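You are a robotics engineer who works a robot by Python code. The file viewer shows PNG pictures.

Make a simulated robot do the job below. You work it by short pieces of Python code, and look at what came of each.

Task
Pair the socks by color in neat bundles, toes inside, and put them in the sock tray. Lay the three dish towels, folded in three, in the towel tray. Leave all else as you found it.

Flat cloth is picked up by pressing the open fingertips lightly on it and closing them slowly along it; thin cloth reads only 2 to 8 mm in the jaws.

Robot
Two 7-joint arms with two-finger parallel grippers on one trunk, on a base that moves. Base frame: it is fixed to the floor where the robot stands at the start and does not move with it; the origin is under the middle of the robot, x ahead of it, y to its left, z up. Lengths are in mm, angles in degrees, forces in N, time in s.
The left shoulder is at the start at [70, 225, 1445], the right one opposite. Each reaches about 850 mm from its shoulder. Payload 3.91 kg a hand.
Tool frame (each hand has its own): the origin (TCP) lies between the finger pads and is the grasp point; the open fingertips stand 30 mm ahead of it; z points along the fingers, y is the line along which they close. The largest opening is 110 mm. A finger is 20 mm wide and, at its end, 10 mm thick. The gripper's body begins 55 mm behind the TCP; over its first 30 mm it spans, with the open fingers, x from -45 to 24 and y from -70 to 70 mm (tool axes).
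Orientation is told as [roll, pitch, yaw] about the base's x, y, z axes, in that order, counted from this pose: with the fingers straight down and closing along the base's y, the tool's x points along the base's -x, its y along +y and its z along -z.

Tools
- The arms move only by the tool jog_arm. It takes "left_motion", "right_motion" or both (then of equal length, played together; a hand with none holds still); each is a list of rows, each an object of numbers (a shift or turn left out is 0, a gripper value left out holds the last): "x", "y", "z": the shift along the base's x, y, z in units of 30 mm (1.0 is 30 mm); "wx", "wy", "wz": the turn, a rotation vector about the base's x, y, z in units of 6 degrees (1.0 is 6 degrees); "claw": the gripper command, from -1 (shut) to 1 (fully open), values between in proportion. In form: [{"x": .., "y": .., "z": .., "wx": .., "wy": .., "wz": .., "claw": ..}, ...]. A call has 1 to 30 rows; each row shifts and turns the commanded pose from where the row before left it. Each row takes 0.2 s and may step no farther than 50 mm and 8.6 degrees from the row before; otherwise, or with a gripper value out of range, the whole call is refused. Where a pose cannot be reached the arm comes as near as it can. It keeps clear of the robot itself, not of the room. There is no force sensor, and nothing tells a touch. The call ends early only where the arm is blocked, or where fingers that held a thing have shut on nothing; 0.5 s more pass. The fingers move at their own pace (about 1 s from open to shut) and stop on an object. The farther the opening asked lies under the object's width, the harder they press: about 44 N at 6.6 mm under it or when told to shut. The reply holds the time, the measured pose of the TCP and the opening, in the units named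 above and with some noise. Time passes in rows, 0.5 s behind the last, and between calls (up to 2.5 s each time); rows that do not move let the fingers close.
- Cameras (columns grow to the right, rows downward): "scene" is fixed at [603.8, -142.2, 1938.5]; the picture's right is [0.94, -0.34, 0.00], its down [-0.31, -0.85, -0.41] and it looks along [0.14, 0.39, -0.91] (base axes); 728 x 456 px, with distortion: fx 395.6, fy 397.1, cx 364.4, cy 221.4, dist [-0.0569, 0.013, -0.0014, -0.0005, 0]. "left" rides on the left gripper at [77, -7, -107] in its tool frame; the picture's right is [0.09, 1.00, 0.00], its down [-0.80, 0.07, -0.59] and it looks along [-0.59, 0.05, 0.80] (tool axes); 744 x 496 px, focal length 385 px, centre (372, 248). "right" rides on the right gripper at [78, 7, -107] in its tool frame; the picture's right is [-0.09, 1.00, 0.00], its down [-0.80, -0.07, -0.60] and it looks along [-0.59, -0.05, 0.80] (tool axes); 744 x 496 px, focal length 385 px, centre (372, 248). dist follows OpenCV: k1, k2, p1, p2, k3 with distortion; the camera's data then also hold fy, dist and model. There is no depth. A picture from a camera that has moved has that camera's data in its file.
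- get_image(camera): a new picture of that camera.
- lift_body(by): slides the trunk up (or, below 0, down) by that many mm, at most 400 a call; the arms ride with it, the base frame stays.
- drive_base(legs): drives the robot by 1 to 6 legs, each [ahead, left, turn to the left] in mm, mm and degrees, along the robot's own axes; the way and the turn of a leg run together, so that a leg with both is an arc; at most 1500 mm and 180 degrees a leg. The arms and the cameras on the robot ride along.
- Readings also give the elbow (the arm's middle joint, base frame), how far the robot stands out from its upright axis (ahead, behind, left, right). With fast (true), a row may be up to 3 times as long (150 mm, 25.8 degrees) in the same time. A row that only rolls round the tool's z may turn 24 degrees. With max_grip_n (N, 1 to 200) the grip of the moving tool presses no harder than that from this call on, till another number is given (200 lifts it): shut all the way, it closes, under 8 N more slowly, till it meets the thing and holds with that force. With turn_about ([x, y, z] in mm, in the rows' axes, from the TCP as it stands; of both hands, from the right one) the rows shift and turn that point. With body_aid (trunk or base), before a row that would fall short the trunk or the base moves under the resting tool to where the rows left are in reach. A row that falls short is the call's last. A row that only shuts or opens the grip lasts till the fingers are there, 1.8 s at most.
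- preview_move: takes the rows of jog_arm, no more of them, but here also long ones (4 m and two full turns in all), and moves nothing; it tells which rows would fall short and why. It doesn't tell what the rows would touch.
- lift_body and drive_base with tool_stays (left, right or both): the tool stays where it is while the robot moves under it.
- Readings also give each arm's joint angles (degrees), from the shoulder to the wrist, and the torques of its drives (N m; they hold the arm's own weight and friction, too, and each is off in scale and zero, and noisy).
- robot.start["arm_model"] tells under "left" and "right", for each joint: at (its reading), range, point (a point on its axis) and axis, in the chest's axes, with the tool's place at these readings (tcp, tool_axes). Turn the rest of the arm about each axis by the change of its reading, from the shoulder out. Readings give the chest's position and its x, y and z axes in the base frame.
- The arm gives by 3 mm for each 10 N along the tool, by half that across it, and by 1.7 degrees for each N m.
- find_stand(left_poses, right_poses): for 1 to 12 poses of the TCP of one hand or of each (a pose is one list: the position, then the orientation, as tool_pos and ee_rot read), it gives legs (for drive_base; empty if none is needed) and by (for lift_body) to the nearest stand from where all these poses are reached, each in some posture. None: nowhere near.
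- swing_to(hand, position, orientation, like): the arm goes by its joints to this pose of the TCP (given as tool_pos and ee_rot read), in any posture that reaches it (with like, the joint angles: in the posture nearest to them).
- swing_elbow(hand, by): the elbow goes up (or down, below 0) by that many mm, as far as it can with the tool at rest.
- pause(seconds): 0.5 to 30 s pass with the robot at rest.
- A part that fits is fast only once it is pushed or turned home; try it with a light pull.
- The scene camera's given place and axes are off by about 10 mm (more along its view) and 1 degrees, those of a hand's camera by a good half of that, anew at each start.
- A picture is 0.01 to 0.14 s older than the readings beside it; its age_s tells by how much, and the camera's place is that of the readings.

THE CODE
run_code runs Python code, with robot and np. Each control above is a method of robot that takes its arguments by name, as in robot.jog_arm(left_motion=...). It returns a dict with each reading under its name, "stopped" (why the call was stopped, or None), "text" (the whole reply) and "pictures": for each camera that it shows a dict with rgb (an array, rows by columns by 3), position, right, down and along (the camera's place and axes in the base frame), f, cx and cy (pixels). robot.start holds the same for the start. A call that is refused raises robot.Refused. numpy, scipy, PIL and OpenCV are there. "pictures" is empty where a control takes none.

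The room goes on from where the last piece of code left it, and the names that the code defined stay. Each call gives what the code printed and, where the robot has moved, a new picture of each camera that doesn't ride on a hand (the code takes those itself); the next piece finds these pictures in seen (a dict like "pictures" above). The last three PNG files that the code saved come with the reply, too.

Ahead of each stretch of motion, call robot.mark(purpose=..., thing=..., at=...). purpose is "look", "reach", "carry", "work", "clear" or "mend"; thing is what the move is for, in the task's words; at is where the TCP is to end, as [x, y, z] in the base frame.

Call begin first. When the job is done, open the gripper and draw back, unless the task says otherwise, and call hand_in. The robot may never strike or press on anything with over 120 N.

Request:
begin()

```text
The code runs in /workdir/runs/start0.
time_s: 0.0
left_tool_pos: [397.4, 323.9, 958.9]
left_ee_rot: [0.0, 0.1, 0.0]
left_width: 109.9
left_joint angles: [-7.6, -2.0, 16.0, 101.8, 2.7, -94.0, -18.8]
left_joint torques: [6.21, 1.51, 0.38, 8.44, -0.05, -0.02, -0.03]
left_elbow: [50.0, 220.0, 1145.0]
right_tool_pos: [371.8, -51.7, 1021.7]
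right_ee_rot: [0.1, 0.1, 0.0]
right_width: 109.9
right_joint angles: [-4.7, 2.8, -30.0, 109.6, 0.5, -104.0, 29.6]
right_joint torques: [7.04, -3.85, 0.15, 8.13, 0.0, -0.04, 0.0]
right_elbow: [62.0, -230.0, 1144.0]
trunk travel left (down, up): [-940.0, 0.0]
robot x, y, heading: [1.9, -0.0, -0.0]
stands out: [440.0, 260.0, 390.0, 300.0]
chest position: [3.5, 1.0, 1444.8]
chest axes: [[1.0, 0.0, -0.0024], [0.0, 1.0, -0.0007], [0.0024, 0.0007, 1.0]]
at 0 s; pictures: scene
```

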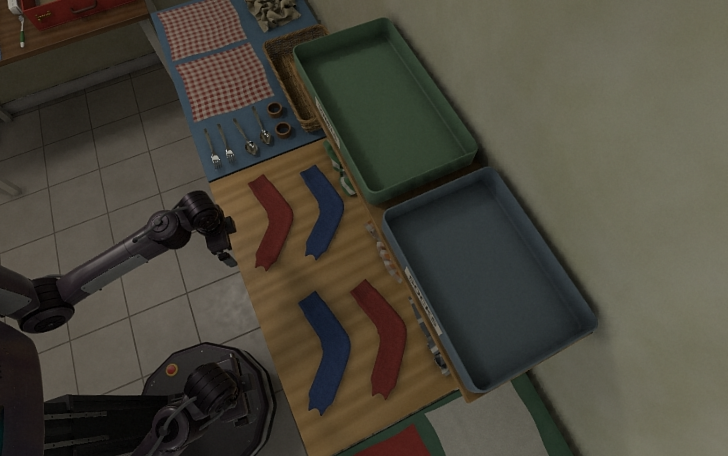

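```python
import numpy as np, cv2
from PIL import Image
print({k:(v if k not in('pictures',) else list(v.keys())) for k,v in robot.start.items()})
def save(p,name,s=1):
    im=Image.fromarray(p['rgb'] if isinstance(p,dict) else p)
    if s!=1: im=im.resize((int(im.width*s),int(im.height*s)),Image.LANCZOS)
    im.save(name)
P={}
for c in ['scene','left','right']:
    r=robot.get_image(camera=c)
    P[c]=r['pictures'][c]
    print({k:v for k,v in P[c].items() if k!='rgb'})
save(P['scene'],'scene.png',2.5);save(P['left'],'l.png',1.5);save(P['right'],'r.png',1.5)
print([m for m in dir(robot) if not m.startswith('_')])
```

```text
{'stopped': None, 'text': 'time_s: 0.0\nleft_tool_pos: [397.4, 323.9, 958.9]\nleft_ee_rot: [0.0, 0.1, 0.0]\nleft_width: 109.9\nleft_joint angles: [-7.6, -2.0, 16.0, 101.8, 2.7, -94.0, -18.8]\nleft_joint torques: [6.21, 1.51, 0.38, 8.44, -0.05, -0.02, -0.03]\nleft_elbow: [50.0, 220.0, 1145.0]\nright_tool_pos: [371.8, -51.7, 1021.7]\nright_ee_rot: [0.1, 0.1, 0.0]\nright_width: 109.9\nright_joint angles: [-4.7, 2.8, -30.0, 109.6, 0.5, -104.0, 29.6]\nright_joint torques: [7.04, -3.85, 0.15, 8.13, 0.0, -0.04, 0.0]\nright_elbow: [62.0, -230.0, 1144.0]\ntrunk travel left (down, up): [-940.0, 0.0]\nrobot x, y, heading: [1.9, -0.0, -0.0]\nstands out: [440.0, 260.0, 390.0, 300.0]\nchest position: [3.5, 1.0, 1444.8]\nchest axes: [[1.0, 0.0, -0.0024], [0.0, 1.0, -0.0007], [0.0024, 0.0007, 1.0]]', 'time_s': 0.0, 'left_tool_pos': [397.4, 323.9, 958.9], 'left_ee_rot': [0.0, 0.1, 0.0], 'left_width': 109.9, 'left_joint angles': [-7.6, -2.0, 16.0, 101.8, 2.7, -94.0, -18.8], 'left_joint torques': [6.21, 1.51, 0.38, 8.44, -0.05, -0.02, -0.03], 'left_elbow': [50.0, 220.0, 1145.0], 'right_tool_pos': [371.8, -51.7, 1021.7], 'right_ee_rot': [0.1, 0.1, 0.0], 'right_width':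 109.9, 'right_joint angles': [-4.7, 2.8, -30.0, 109.6, 0.5, -104.0, 29.6], 'right_joint torques': [7.04, -3.85, 0.15, 8.13, 0.0, -0.04, 0.0], 'right_elbow': [62.0, -230.0, 1144.0], 'trunk travel left (down, up)': [-940.0, 0.0], 'robot x, y, heading': [1.9, -0.0, -0.0], 'stands out': [440.0, 260.0, 390.0, 300.0], 'chest position': [3.5, 1.0, 1444.8], 'chest axes': [[1.0, 0.0, -0.0024], [0.0, 1.0, -0.0007], [0.0024, 0.0007, 1.0]], 'pictures': ['scene', 'right', 'left'], 'arm_model': {'left': {'at': [-7.56, -2.0, 15.96, 101.82, 2.71, -93.97, -18.79], 'range': [[-66.0, 170.0], [-23.0, 147.0], [-147.0, 147.0], [2.0, 144.0], [-84.0, 84.0], [-115.0, 115.0], [-172.0, 172.0]], 'point': [[66.5, 154.0, 0.5], [66.5, 224.0, 0.5], [54.9, 220.9, -88.7], [46.8, 219.3, -299.5], [321.4, 298.4, -298.8], [392.2, 322.5, -293.4], [392.4, 322.5, -348.4]], 'axis': [[0.0, -1.0, -0.0007], [0.9916, 0.0001, -0.1292], [0.1291, 0.0341, 0.991], [0.277, -0.9609, -0.003], [-0.0687, -0.0229, 0.9974], [0.3219, -0.9468, 0.0004], [-0.0032, -0.0006, 1.0]], 'slides': [False, False, False, False, False, False, False], 'tcp': [392.8, 322.6, -483.4], 'tool_axes': [[-1.0, 0.0003, -0.0032], [0.0003, 1.0, 0.0006], [0.0032, 0.0006, -1.0]]}, 'right': {'at': [-4.75, 2.8, -29.96, 109.61, 0.49, -103.98, 29.55], 'range': [[-66.0, 170.0], [-23.0, 147.0], [-147.0, 147.0], [2.0, 144.0], [-84.0, 84.0], [-115.0, 115.0], [-172.0, 172.0]], 'point': [[66.5, -156.0, 0.2], [66.5, -226.0, 0.2], [59.3, -230.3, -89.4], [59.7, -230.5, -300.4], [303.0, -89.5, -249.6], [366.2, -53.6, -231.2], [366.4, -53.5, -286.2]], 'axis': [[0.0, -1.0, -0.0007], [-0.9968, -0.0001, 0.0804], [-0.0803, -0.0482, -0.9956], [0.5011, -0.8654, 0.0015], [0.2136, 0.1221, -0.9693], [0.494, -0.8695, -0.0006], [0.0037, 0.0028, -1.0]], 'slides': [False, False, False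, False, False, False, False], 'tcp': [366.9, -53.1, -421.2], 'tool_axes': [[-1.0, -0.0008, -0.0037], [-0.0008, 1.0, 0.0028], [0.0037, 0.0028, -1.0]]}}}
{'position': array([ 603.8, -142.2, 1938.5]), 'right': array([ 0.939 , -0.3439,  0.    ]), 'down': array([-0.3131, -0.8549, -0.4137]), 'along': array([ 0.1423,  0.3884, -0.9104]), 'f': 395.6, 'cx': 364.4, 'cy': 221.4, 'fy': 397.1, 'dist': array([-0.0569,  0.013 , -0.0014, -0.0005,  0.    ]), 'model': 'radial', 'age_s': 0.075}
{'position': array([ 320.4,  317.3, 1065.3]), 'right': array([-8.86e-02,  9.96e-01, -9.00e-04]), 'down': array([0.8015, 0.0719, 0.5936]), 'along': array([ 0.5913,  0.0519, -0.8048]), 'f': 384.6, 'cx': 372.0, 'cy': 248.0, 'age_s': 0.021}
{'position': array([ 294.8,  -44.8, 1128.8]), 'right': array([0.0862, 0.9963, 0.0011]), 'down': array([ 0.8014, -0.0699,  0.5941]), 'along': array([ 0.5919, -0.0503, -0.8044]), 'f': 384.6, 'cx': 372.0, 'cy': 248.0, 'age_s': 0.021}
['Refused', 'start']
at 0 s; pictures: scene.png, l.png, r.png
```

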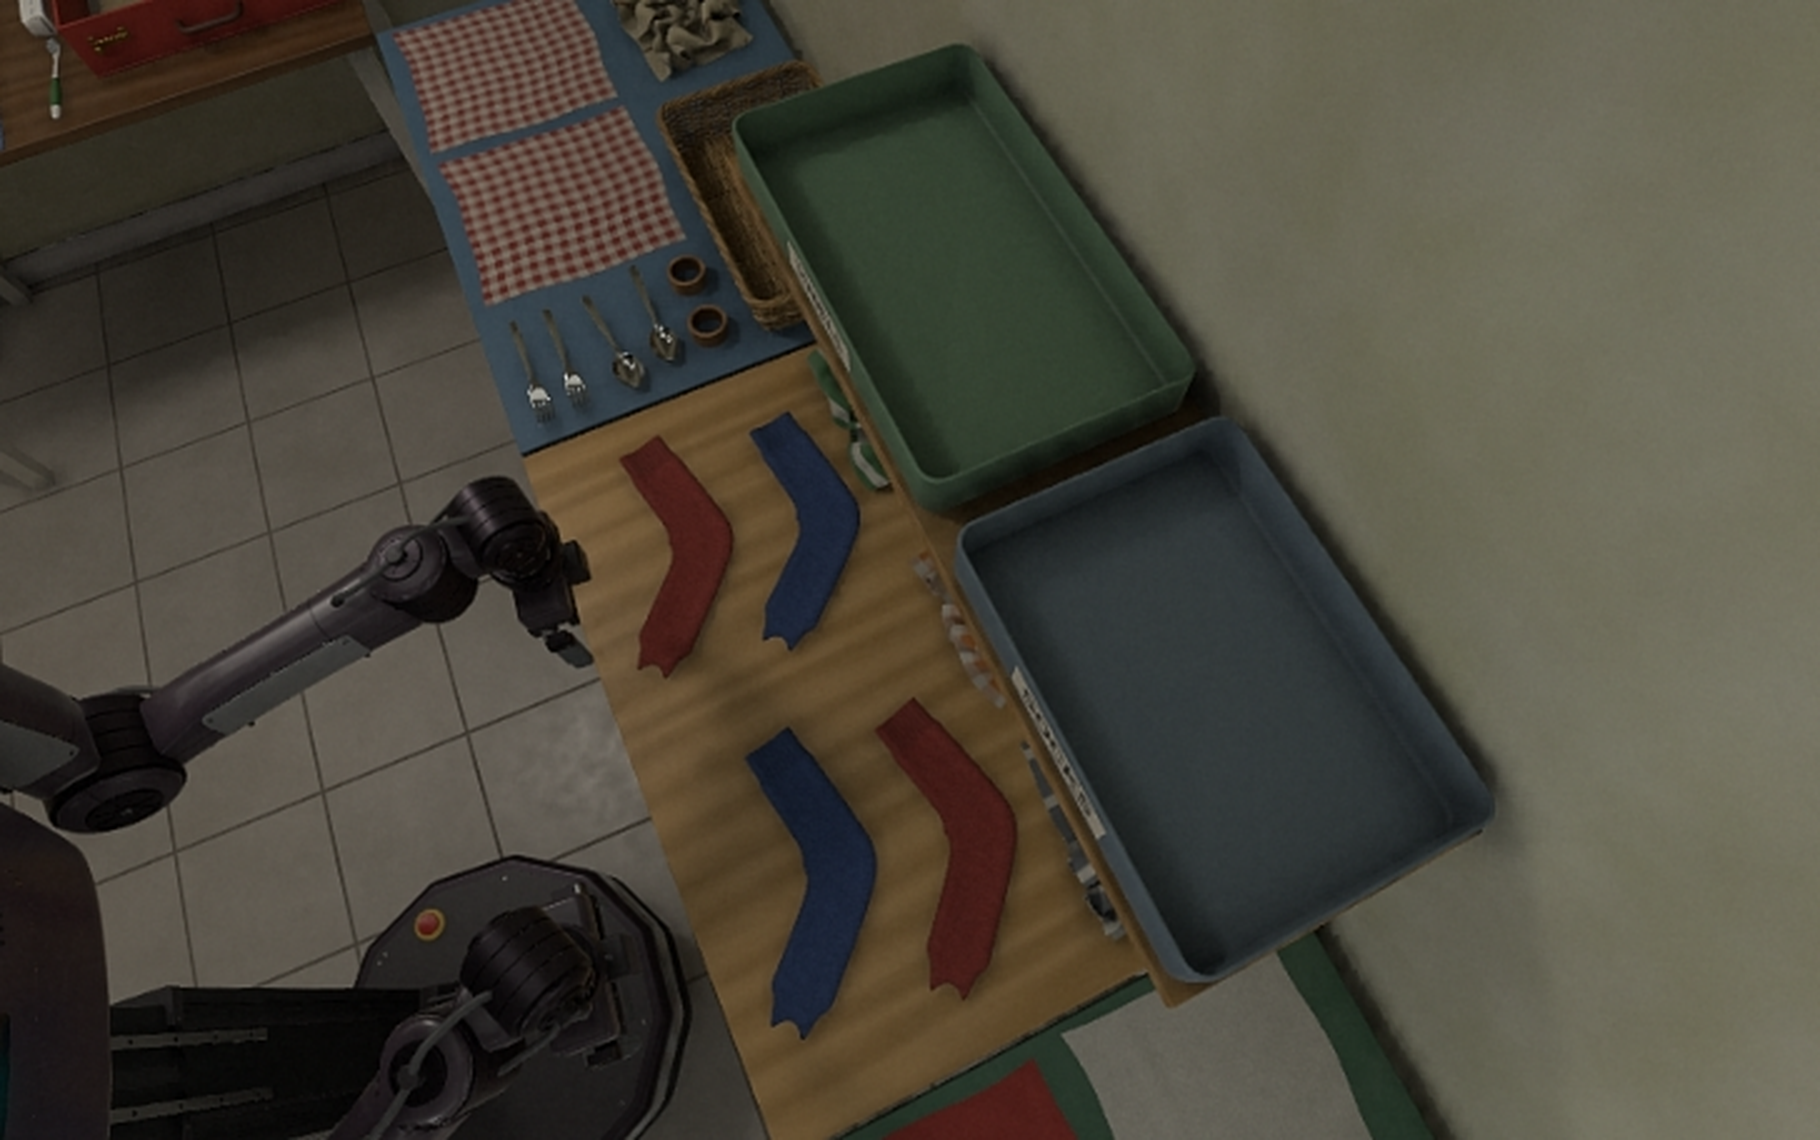

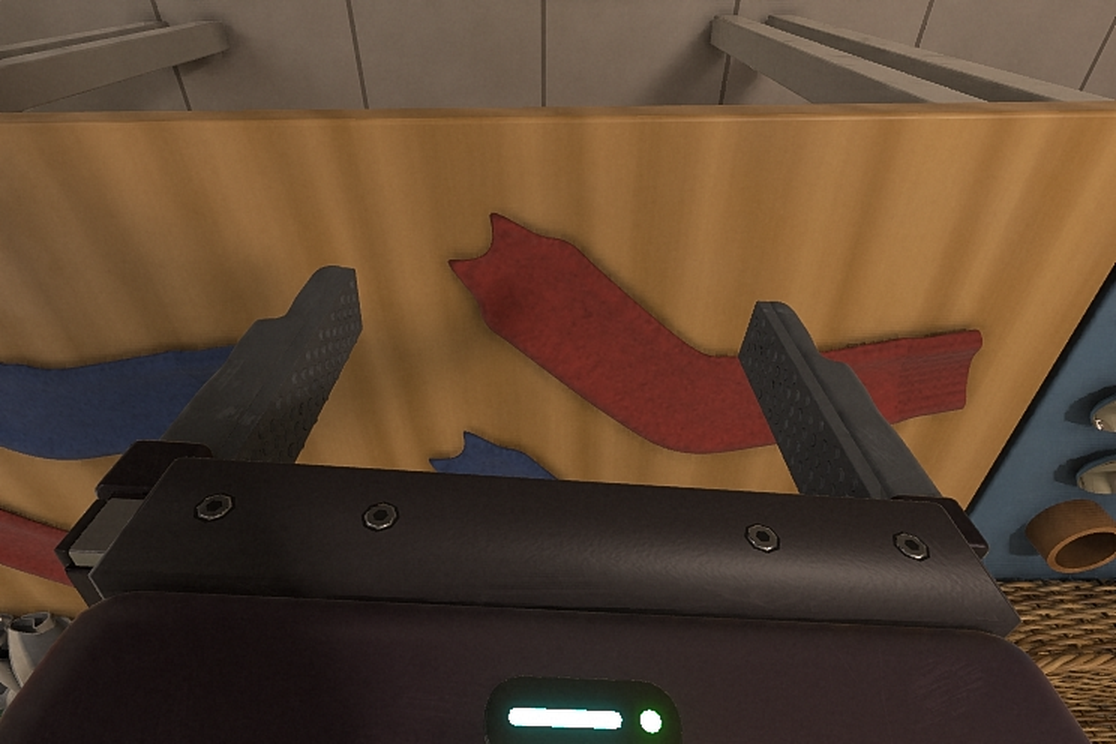

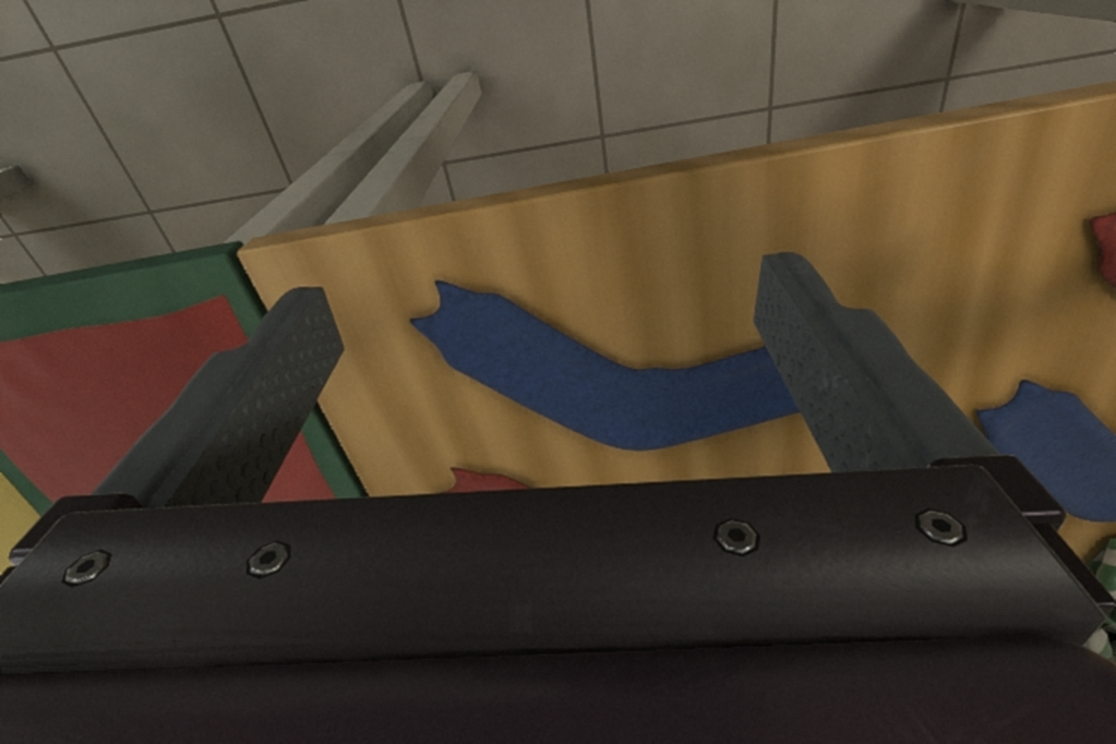

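```python
def gam(a,g=0.6): return (255*(a/255.)**g).astype(np.uint8)
def crop(p,box,name,s=4,g=0.7,rot=0):
    a=p['rgb'] if isinstance(p,dict) else p
    im=Image.fromarray(gam(a,g)).crop(box)
    im=im.resize((int(im.width*s),int(im.height*s)),Image.BICUBIC)
    if rot: im=im.rotate(rot,expand=True,resample=Image.BICUBIC)
    im.save(name)
fr=[robot.get_image(camera='scene')['pictures']['scene']['rgb'].astype(float) for i in range(8)]
S0=dict(P['scene']); S0['rgb']=np.mean(fr,0).astype(np.uint8)
crop(S0,(290,70,400,220),'a.png',7)
crop(S0,(350,200,490,410),'b.png',6)
crop(S0,(140,0,620,456),'c.png',2.5)
```

```text
at 0 s; pictures: a.png, b.png, c.png
```

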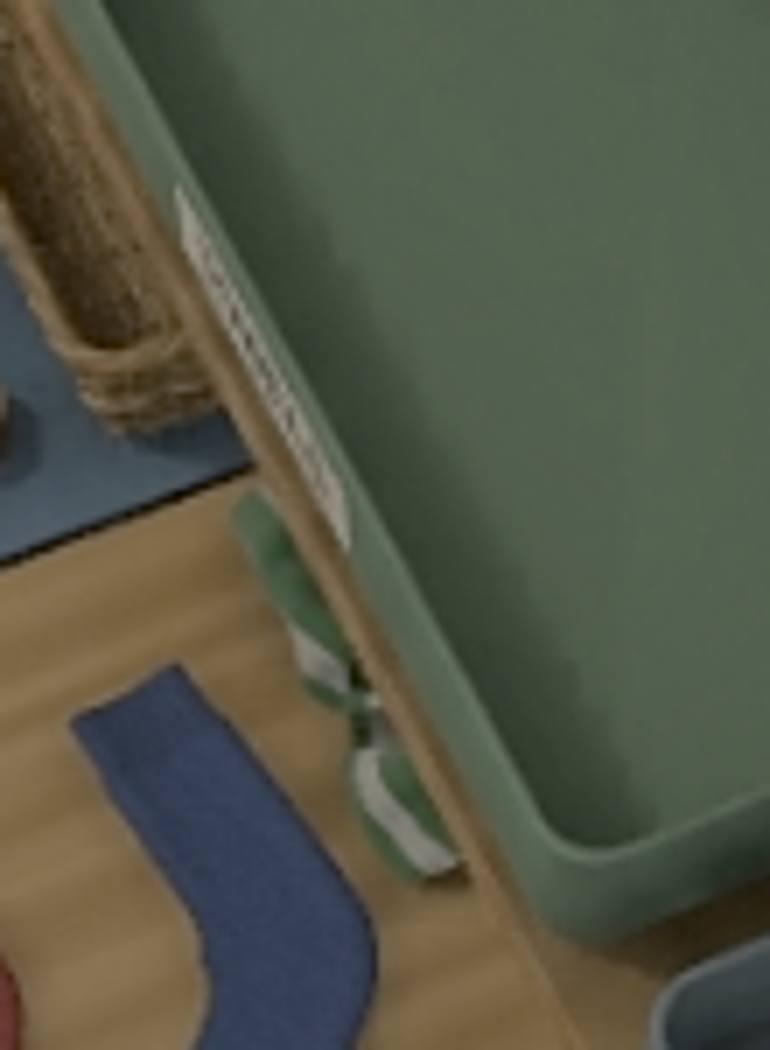

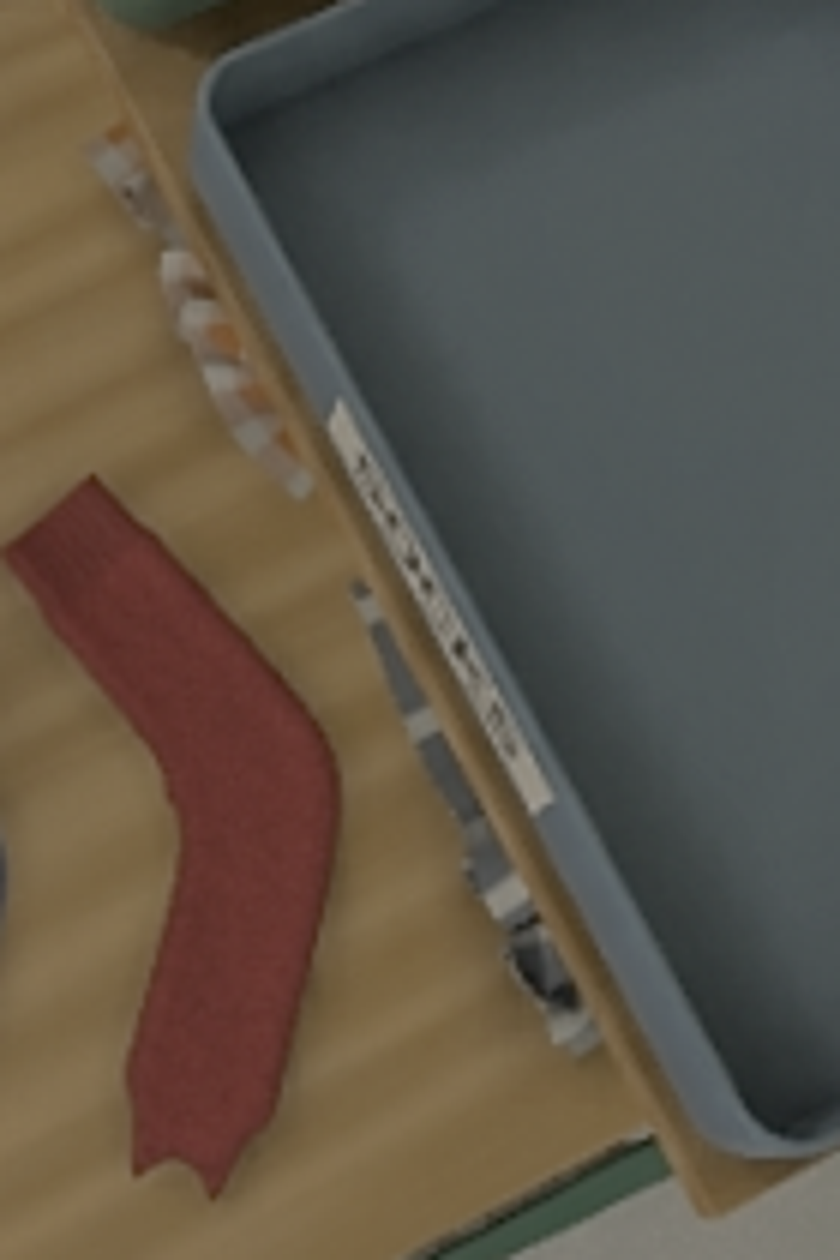

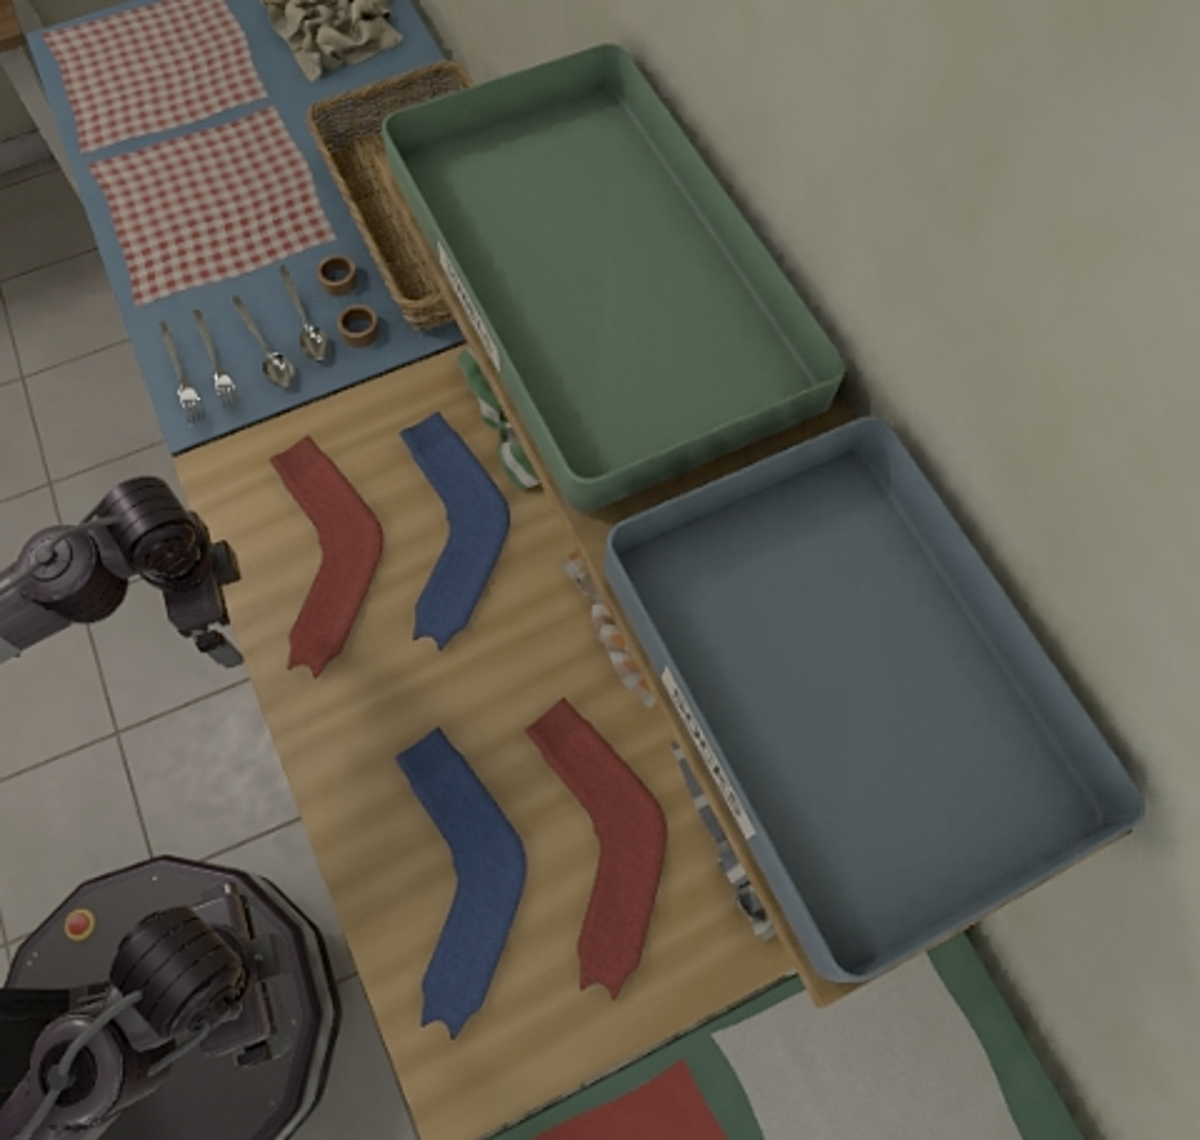

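```python
def ray(p,u,v):
    if 'dist' in p and p['dist'] is not None:
        K=np.array([[p['f'],0,p['cx']],[0,p.get('fy',p['f']),p['cy']],[0,0,1.]])
        x,y=cv2.undistortPointsIter(np.array([[[u,v]]],float),K,np.array(p['dist'],float),None,None,(3,50,1e-9))[0,0]
    else:
        x=(u-p['cx'])/p['f'];y=(v-p['cy'])/p['f']
    d=np.array(p['along'])+x*np.array(p['right'])+y*np.array(p['down'])
    return np.array(p['position'],float),d/np.linalg.norm(d)
def hit(p,u,v,z):
    o,d=ray(p,u,v); return o+d*(z-o[2])/d[2]
def proj(p,X):
    X=np.asarray(X,float); q=X-np.array(p['position'])
    zc=q@np.array(p['along']); x=q@np.array(p['right'])/zc; y=q@np.array(p['down'])/zc
    if 'dist' in p:
        k1,k2,p1,p2,k3=p['dist']; r2=x*x+y*y; rad=1+k1*r2+k2*r2*r2+k3*r2**3
        x,y=x*rad+2*p1*x*y+p2*(r2+2*x*x),y*rad+p1*(r2+2*y*y)+2*p2*x*y
    return np.stack([p['cx']+p['f']*x,p['cy']+p.get('fy',p['f'])*y],-1)
def tri(*obs):
    A=np.zeros((3,3));b=np.zeros(3);R=[]
    for p,u,v in obs:
        o,d=ray(p,u,v);M=np.eye(3)-np.outer(d,d);A+=M;b+=M@o;R.append((o,M))
    X=np.linalg.solve(A,b)
    return X.round(1),[round(float(np.linalg.norm(M@(X-o))),1) for o,M in R]
L0=P['left'];R0=P['right']
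print(tri((L0,493/1.5,213/1.5),(S0,638/2.5,667/2.5)))
print(tri((L0,449/1.5,262/1.5),(S0,667/2.5,678/2.5)))
print(tri((L0,981/1.5,331/1.5),(S0,621/2.5,459/2.5)))
print(tri((L0,964/1.5,408/1.5),(S0,657/2.5,436/2.5)))
print(tri((R0,438/1.5,280/1.5),(S0,771/2.5,1024/2.5)))
print(tri((R0,411/1.5,321/1.5),(S0,805/2.5,1038/2.5)))
print('blue2 toe',tri((R0,1023/1.5,380/1.5),(L0,465/1.5,432/1.5)),tri((R0,1023/1.5,380/1.5),(L0,465/1.5,432/1.5),(S0,763/2.5,638/2.5)))
print('blue2 toe',tri((R0,977/1.5,411/1.5),(L0,430/1.5,460/1.5)),tri((R0,977/1.5,411/1.5),(L0,430/1.5,460/1.5),(S0,790/2.5,650/2.5)))
print('red toe',tri((R0,1092/1.5,217/1.5),(L0,449/1.5,262/1.5)))
```

```text
(array([420.3, 301.7, 822.5]), [6.3, 6.3])
(array([448.8, 280.3, 814.7]), [5.6, 5.6])
(array([472.5, 591.2, 790.6]), [17.2, 17.2])
(array([526.4, 606.7, 794.5]), [17.0, 17.0])
(array([ 454.8, -123.4,  813.4]), [8.6, 8.6])
(array([ 483.7, -147.8,  810.6]), [8.4, 8.4])
blue2 toe (array([583.1, 279. , 784.8]), [1.9, 1.9]) (array([576.4, 285.4, 793.5]), [11.5, 6.1, 15.9])
blue2 toe (array([611.3, 255. , 784.9]), [2.0, 2.0]) (array([603. , 260.7, 794.1]), [11.5, 4.8, 14.6])
red toe (array([457.7, 271.8, 786.8]), [0.7, 0.7])
at 0 s; pictures: none, as the robot has not moved
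```

```python
from scipy.spatial.transform import Rotation as Rot
R00=np.diag([-1.,1,-1])
def Rm(rpy): return Rot.from_euler('xyz',rpy,degrees=True).as_matrix()@R00
def rpy(R): return Rot.from_matrix(R@R00.T).as_euler('xyz',degrees=True)
st=robot.start
for h,p in(('left',L0),('right',R0)):
    R=Rm(st[h+'_ee_rot']);t=np.array(st[h+'_tool_pos'])
    for q in [(10,-55,30),(-10,-55,30),(10,55,30),(-10,55,30)]:
        print(h,q,(proj(p,t+R@np.array(q))*1.5).round())
for n,(u,v) in dict(tFL=(524,455),tFR=(775,1139),tR1=(1143,975),tL1=(812,345),wallblue=(800,55),wallgreen=(1325,930)).items():
    print(n,hit(S0,u/2.5,v/2.5,780).round())
for z in (1000,1100,1150,1200,1250):
    print(z,[hit(S0,u/2.5,v/2.5,z).round()[:2] for u,v in [(1170,1006),(1483,830),(1215,400),(900,490)]])
crop(L0,(180,150,280,260),'a.png',8);crop(L0,(470,170,570,280),'b.png',8)
```

```text
left (10, -55, 30) [346. 251.]
left (-10, -55, 30) [355. 318.]
left (10, 55, 30) [768. 286.]
left (-10, 55, 30) [747. 348.]
right (10, -55, 30) [347. 283.]
right (-10, -55, 30) [368. 346.]
right (10, 55, 30) [768. 250.]
right (-10, 55, 30) [758. 317.]
tFL [341. 670. 780.]
tFR [ 426. -221.  780.]
tR1 [ 850. -208.  780.]
tL1 [764. 706. 780.]
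wallblue [ 926. 1284.  780.]
wallgreen [1060. -239.  780.]
1000 [array([ 814., -227.]), array([1160., -197.]), array([1138.,  318.]), array([765., 332.])]
1100 [array([ 792., -218.]), array([1100., -191.]), array([1081.,  269.]), array([748., 282.])]
1150 [array([ 781., -214.]), array([1071., -188.]), array([1053.,  244.]), array([739., 256.])]
1200 [array([ 769., -209.]), array([1041., -185.]), array([1024.,  220.]), array([731., 231.])]
1250 [array([ 758., -205.]), array([1012., -182.]), array([996., 195.]), array([722., 206.])]
at 0 s; pictures: a.png, b.png
```

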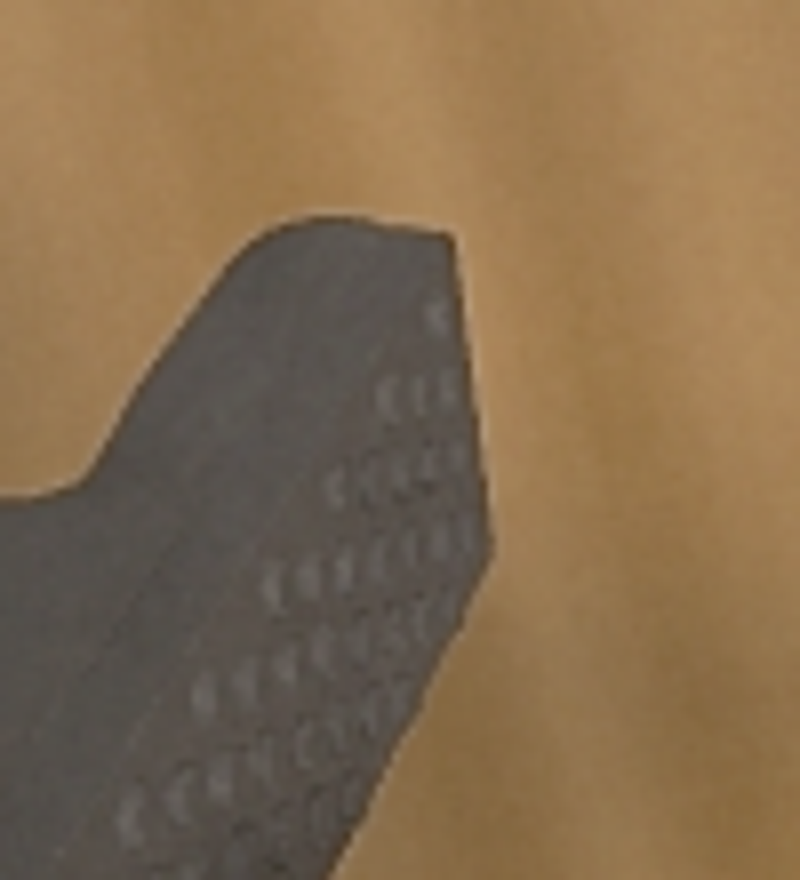

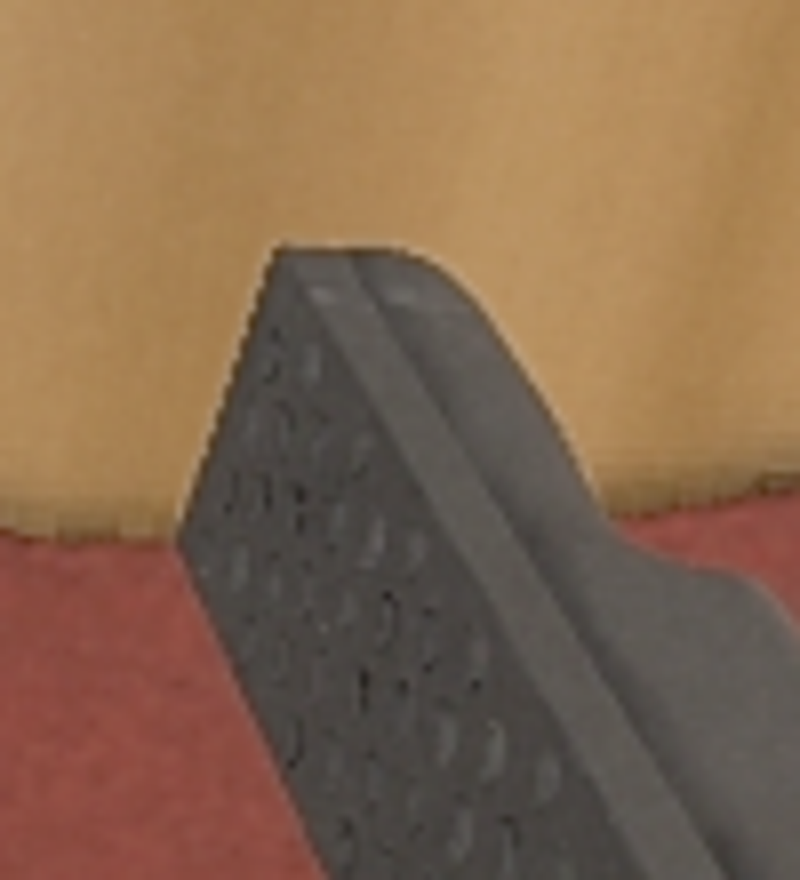

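```python
from PIL import ImageDraw
def tiles(items,name,r=14,s=10,g=0.7,cols=6):
    # items: (pic,u,v); shows zoomed patches with a cross at (u,v)
    n=len(items);W=2*r*s;rows=(n+cols-1)//cols
    out=Image.new('RGB',(W*min(n,cols),W*rows))
    for i,(p,u,v) in enumerate(items):
        a=gam(p['rgb'],g)
        M=np.array([[1/s,0,u-r],[0,1/s,v-r]],float)
        t=cv2.warpAffine(a,M,(W,W),flags=cv2.INTER_CUBIC|cv2.WARP_INVERSE_MAP)
        im=Image.fromarray(t);d=ImageDraw.Draw(im);c=r*s
        for a0,a1 in((-30,-6),(6,30)):
            d.line([c+a0,c,c+a1,c],fill=(0,255,0));d.line([c,c+a0,c,c+a1],fill=(0,255,0))
        d.text((3,3),f'{i}: {u:.1f},{v:.1f}',fill=(255,255,0));d.rectangle([0,0,W-1,W-1],outline=(0,0,0))
        out.paste(im,((i%cols)*W,(i//cols)*W))
    out.save(name)
oS={'r1ta':(255,266.5),'r1tb':(266.5,271),'r1ca':(248,183.3),'r1cb':(262.5,174),'b2ta':(305,255),'b2tb':(315.7,259.7),'b2ca':(299.7,172.5),'b2cb':(315,164.3),
'b1ta':(308,409.3),'b1tb':(321.7,415),'b1ca':(298,303),'b1cb':(315.3,290.7),'r2ta':(372,395),'r2tb':(385.3,399.3),'r2ca':(350,291.3),'r2cb':(365,278.7),'TFL':(209.3,182)}
oL={'r1ta':(328.5,141.7),'r1tb':(299,174.3),'r1ca':(653.7,220.3),'r1cb':(642.3,271.7),'b2ta':(309.7,287.7),'b2tb':(286.3,306.3),'fa':(236.4,179),'fb':(241.1,218.9),'fc':(504.5,200.4),'fd':(492,237)}
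oR={'b1ta':(291.7,186.3),'b1tb':(273.7,213.7),'b2ta':(681.7,253),'b2tb':(651,273.7),'r1tb':(727.7,144.3),'r2ta':(301,311.5),'fa':(214.3,191),'fb':(228.3,231),'fc':(508.3,169.7),'fd':(503,211.7)}
tiles([(S0,*v) for v in oS.values()],'a.png',r=10,s=12)
tiles([(L0,*v) for v in oL.values()],'b.png',r=10,s=12)
tiles([(R0,*v) for v in oR.values()],'c.png',r=10,s=12)
```

```text
at 0 s; pictures: a.png, b.png, c.png
```

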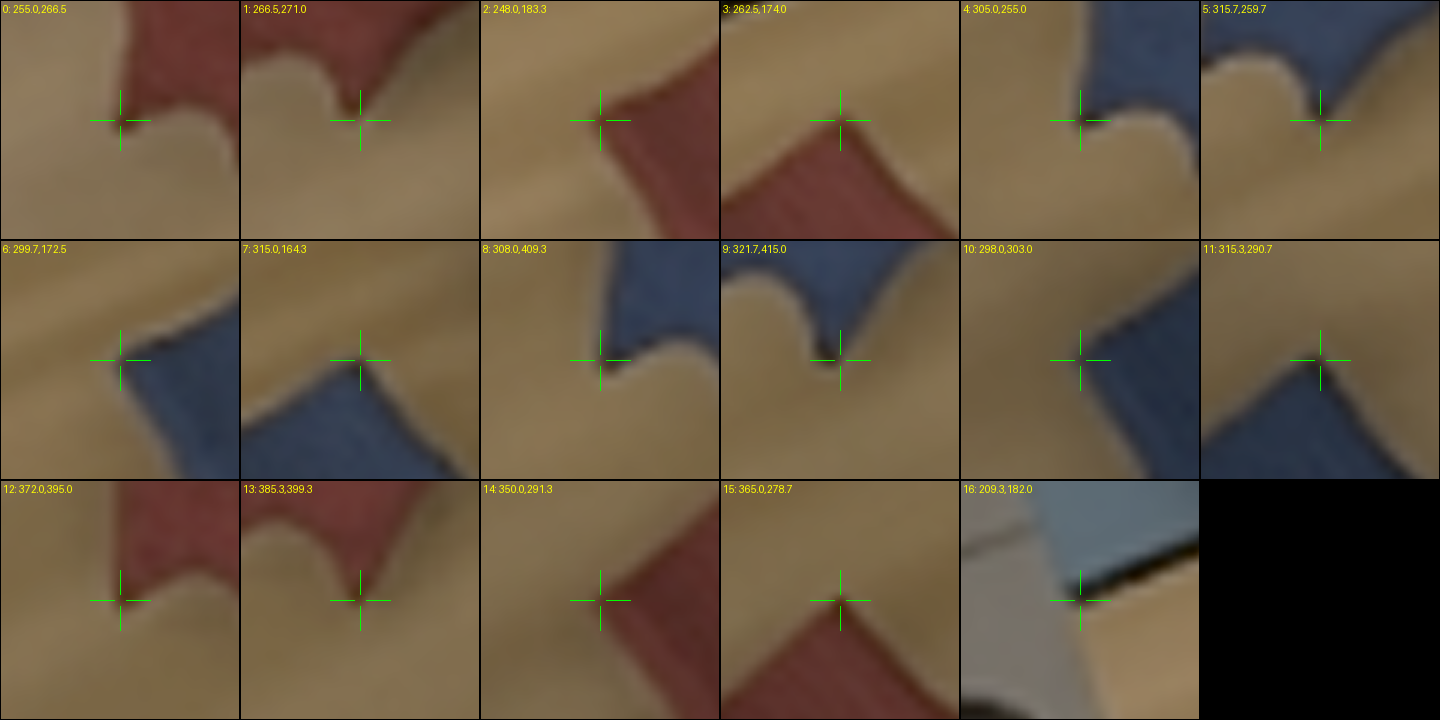

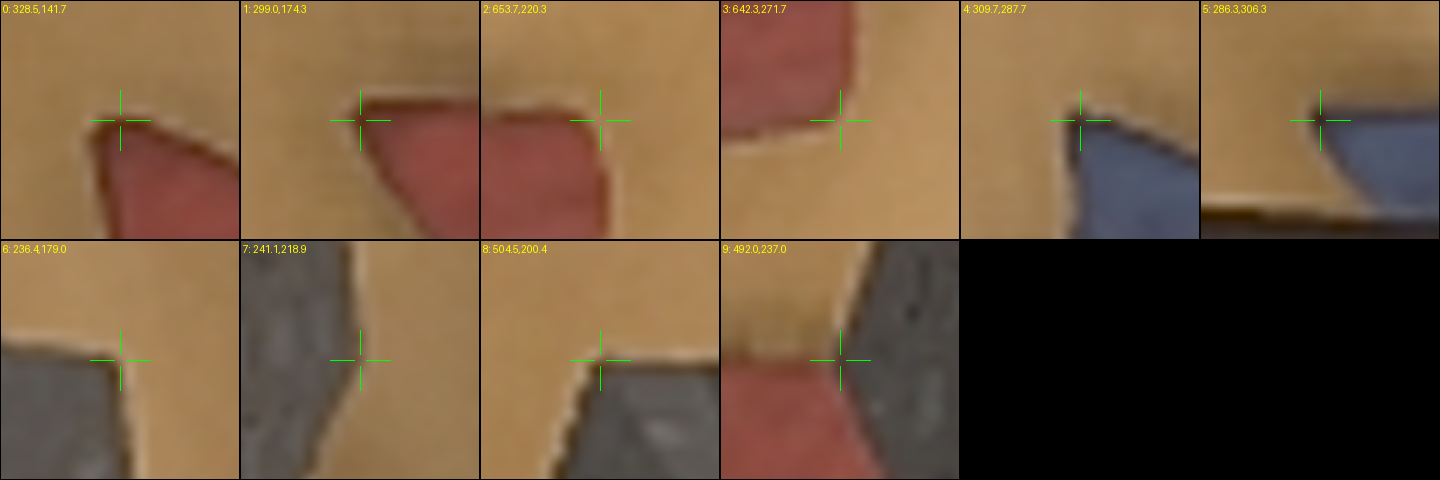

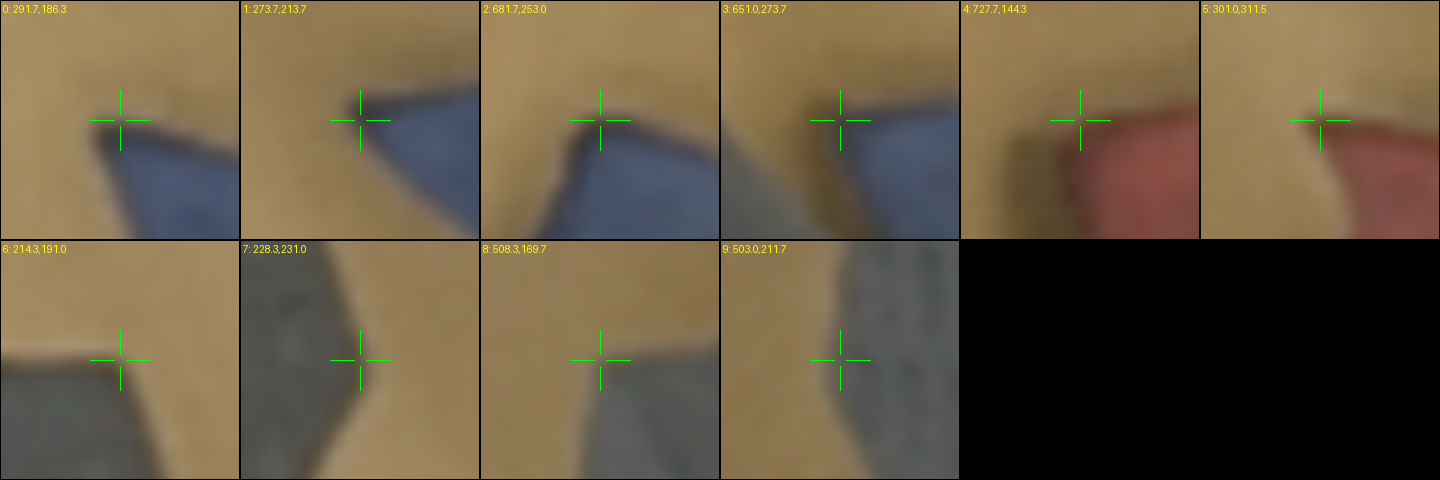

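```python
from scipy.optimize import least_squares
oS.update(r1ta=(255,267.2),r1tb=(265.8,271),b1ta=(308,410.3),b1tb=(320.7,415.2),b2ta=(305,255.5),r2ta=(372,395.5))
oL.update(r1ta=(327,141.9),r1tb=(298.3,173.5),b2ta=(308.9,287.2),b2tb=(285.8,305.8),r1ca=(653,220))
oR.update(b1ta=(290,186.6),b1tb=(272.8,212.8),b2ta=(680.8,253),b2tb=(649,273),r1tb=(726,145.5),r2ta=(300,311.3),fb=(228.9,232))
CORR={c:np.zeros(6) for c in('scene','left','right')}
def fix(p,c,x=None):
    x=CORR[c] if x is None else x
    A=np.array([p['right'],p['down'],p['along']]).T
    U,_,Vt=np.linalg.svd(A);A=U@Vt
    B=A@Rot.from_rotvec(np.radians(x[:3])).as_matrix()
    q=dict(p);q['position']=np.array(p['position'])+A@x[3:6];q['right'],q['down'],q['along']=B.T
    return q
FING={'fa':(10,-55,30),'fb':(-10,-55,30),'fc':(10,55,30),'fd':(-10,55,30)}
OBS=[];FOBS=[]
for k,v in oS.items(): OBS.append(('scene',S0,k,v))
for h,p,o in(('left',L0,oL),('right',R0,oR)):
    R=Rm(st[h+'_ee_rot']);t=np.array(st[h+'_tool_pos'])
    for k,v in o.items():
        if k in FING: FOBS.append((h,p,t+R@np.array(FING[k]),v))
        else: OBS.append((h,p,k,v))
def BA(OBS,FOBS,free=(),verbose=True,zprior=None):
    ids=sorted({o[2] for o in OBS});cs=['scene','left','right']
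    X0=[]
    for k in ids:
        ob=[o for o in OBS if o[2]==k]
        X0.append(tri(*[(fix(o[1],o[0]),*o[3]) for o in ob])[0] if (k in free) else hit(fix(ob[0][1],ob[0][0]),*ob[0][3],785))
    x0=np.r_[np.concatenate([CORR[c] for c in cs]),785,np.ravel(X0)]
    def f(x):
        C={c:x[6*i:6*i+6] for i,c in enumerate(cs)};h=x[18];X=dict(zip(ids,x[19:].reshape(-1,3)));r=[]
        for c,p,k,v in OBS: r+=list((proj(fix(p,c,C[c]),X[k])-v)/(0.5 if c=='scene' else 0.9))
        for c,p,Q,v in FOBS: r+=list((proj(fix(p,c,C[c]),Q)-v)/1.0)
        for k in ids:
            if k not in free: r.append((X[k][2]-h+(3 if k[0]=='T' else 0))/1.0)
        r+=list(C['scene']/np.array([.8,.8,.8,8,8,15]))
        for c in cs[1:]: r+=list(C[c]/np.array([.5,.5,.5,4,4,8]))
        if zprior: r.append((h-zprior[0])/zprior[1])
        return np.array(r)
    s=least_squares(f,x0,loss='soft_l1',f_scale=2);x=s.x
    cov=np.linalg.inv(s.jac.T@s.jac)
    for i,c in enumerate(cs): CORR[c]=x[6*i:6*i+6];print(c,CORR[c].round(2),np.sqrt(np.diag(cov))[6*i:6*i+6].round(2))
    print('h',x[18].round(1),np.sqrt(cov[18,18]).round(1),'cost',s.cost)
    r=f(x)
    for i,o in enumerate(OBS+FOBS):
        if np.hypot(*r[2*i:2*i+2])>2: print('big',o[0],o[2],r[2*i:2*i+2].round(1))
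    return dict(zip(ids,x[19:].reshape(-1,3)))
XP=BA(OBS,FOBS)
for k,v in XP.items(): print(k,v.round(1))
def top(p,z,name=None,xr=(350,1050),yr=(-300,750),s=1.4,g=0.7,pts=(),step=50):
    # top view: +x up, +y left
    xs=np.arange(xr[1],xr[0],-1/s);ys=np.arange(yr[1],yr[0],-1/s)
    Y,X=np.meshgrid(ys,xs);Q=np.stack([X,Y,np.full_like(X,z)],-1)
    uv=proj(p,Q).astype(np.float32)
    uv[((Q-p['position'])@p['along'])<=10]=-10
    a=cv2.remap(gam(p['rgb'],g),uv[...,0],uv[...,1],cv2.INTER_CUBIC)
    if name is None: return a
    im=Image.fromarray(a);d=ImageDraw.Draw(im,'RGBA')
    for x in range(int(np.ceil(xr[0]/step))*step,xr[1],step):
        d.line([0,(xr[1]-x)*s,im.width,(xr[1]-x)*s],fill=(255,255,255,45));d.text((2,(xr[1]-x)*s-11),str(x),fill=(255,255,0))
    for y in range(int(np.ceil(yr[0]/step))*step,yr[1],step):
        d.line([(yr[1]-y)*s,0,(yr[1]-y)*s,im.height],fill=(255,255,255,45));d.text(((yr[1]-y)*s+2,2),str(y),fill=(255,255,0))
    for q in pts:
        u,v=(yr[1]-q[1])*s,(xr[1]-q[0])*s;d.ellipse([u-3,v-3,u+3,v+3],outline=(0,255,0))
    im.save(name);return a
top(fix(S0,'scene'),XP['r1ta'][2],'a.png')
```

```text
scene [-0.81  0.41 -0.49  2.66  5.05 16.72] [0.35 0.34 0.26 7.18 7.26 5.94]
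left [-0.28 -0.   -0.05  0.44 -3.39 -7.28] [0.38 0.37 0.19 1.2  1.13 0.63]
right [ 0.2   0.32 -0.27  3.03 -1.2   7.26] [0.29 0.32 0.18 0.98 0.85 0.55]
h 785.1 2.8 cost 16.05128359158872
big right [381.74779254   3.35227608 991.77863102] [-1.   3.2]
TFL [352.6 628.1 782.1]
b1ca [519.3 146.2 785.1]
b1cb [576.9 163.9 785.1]
b1ta [ 464.5 -134.5  785.1]
b1tb [ 492.2 -157.6  785.2]
b2ca [644.2 560.3 785.1]
b2cb [701.2 573.5 785.1]
b2ta [579.  277.4 785. ]
b2tb [606.4 253.2 785. ]
r1ca [472.1 577.6 784.8]
r1cb [527.8 596.7 785.6]
r1ta [426.9 292.3 784.9]
r1tb [455.2 269.9 785.2]
r2ca [671.7 128.3 785.1]
r2cb [725.7 149.1 785.1]
r2ta [ 634.7 -157.3  785. ]
r2tb [ 664.7 -178.4  785.1]
at 0 s; pictures: a.png
```

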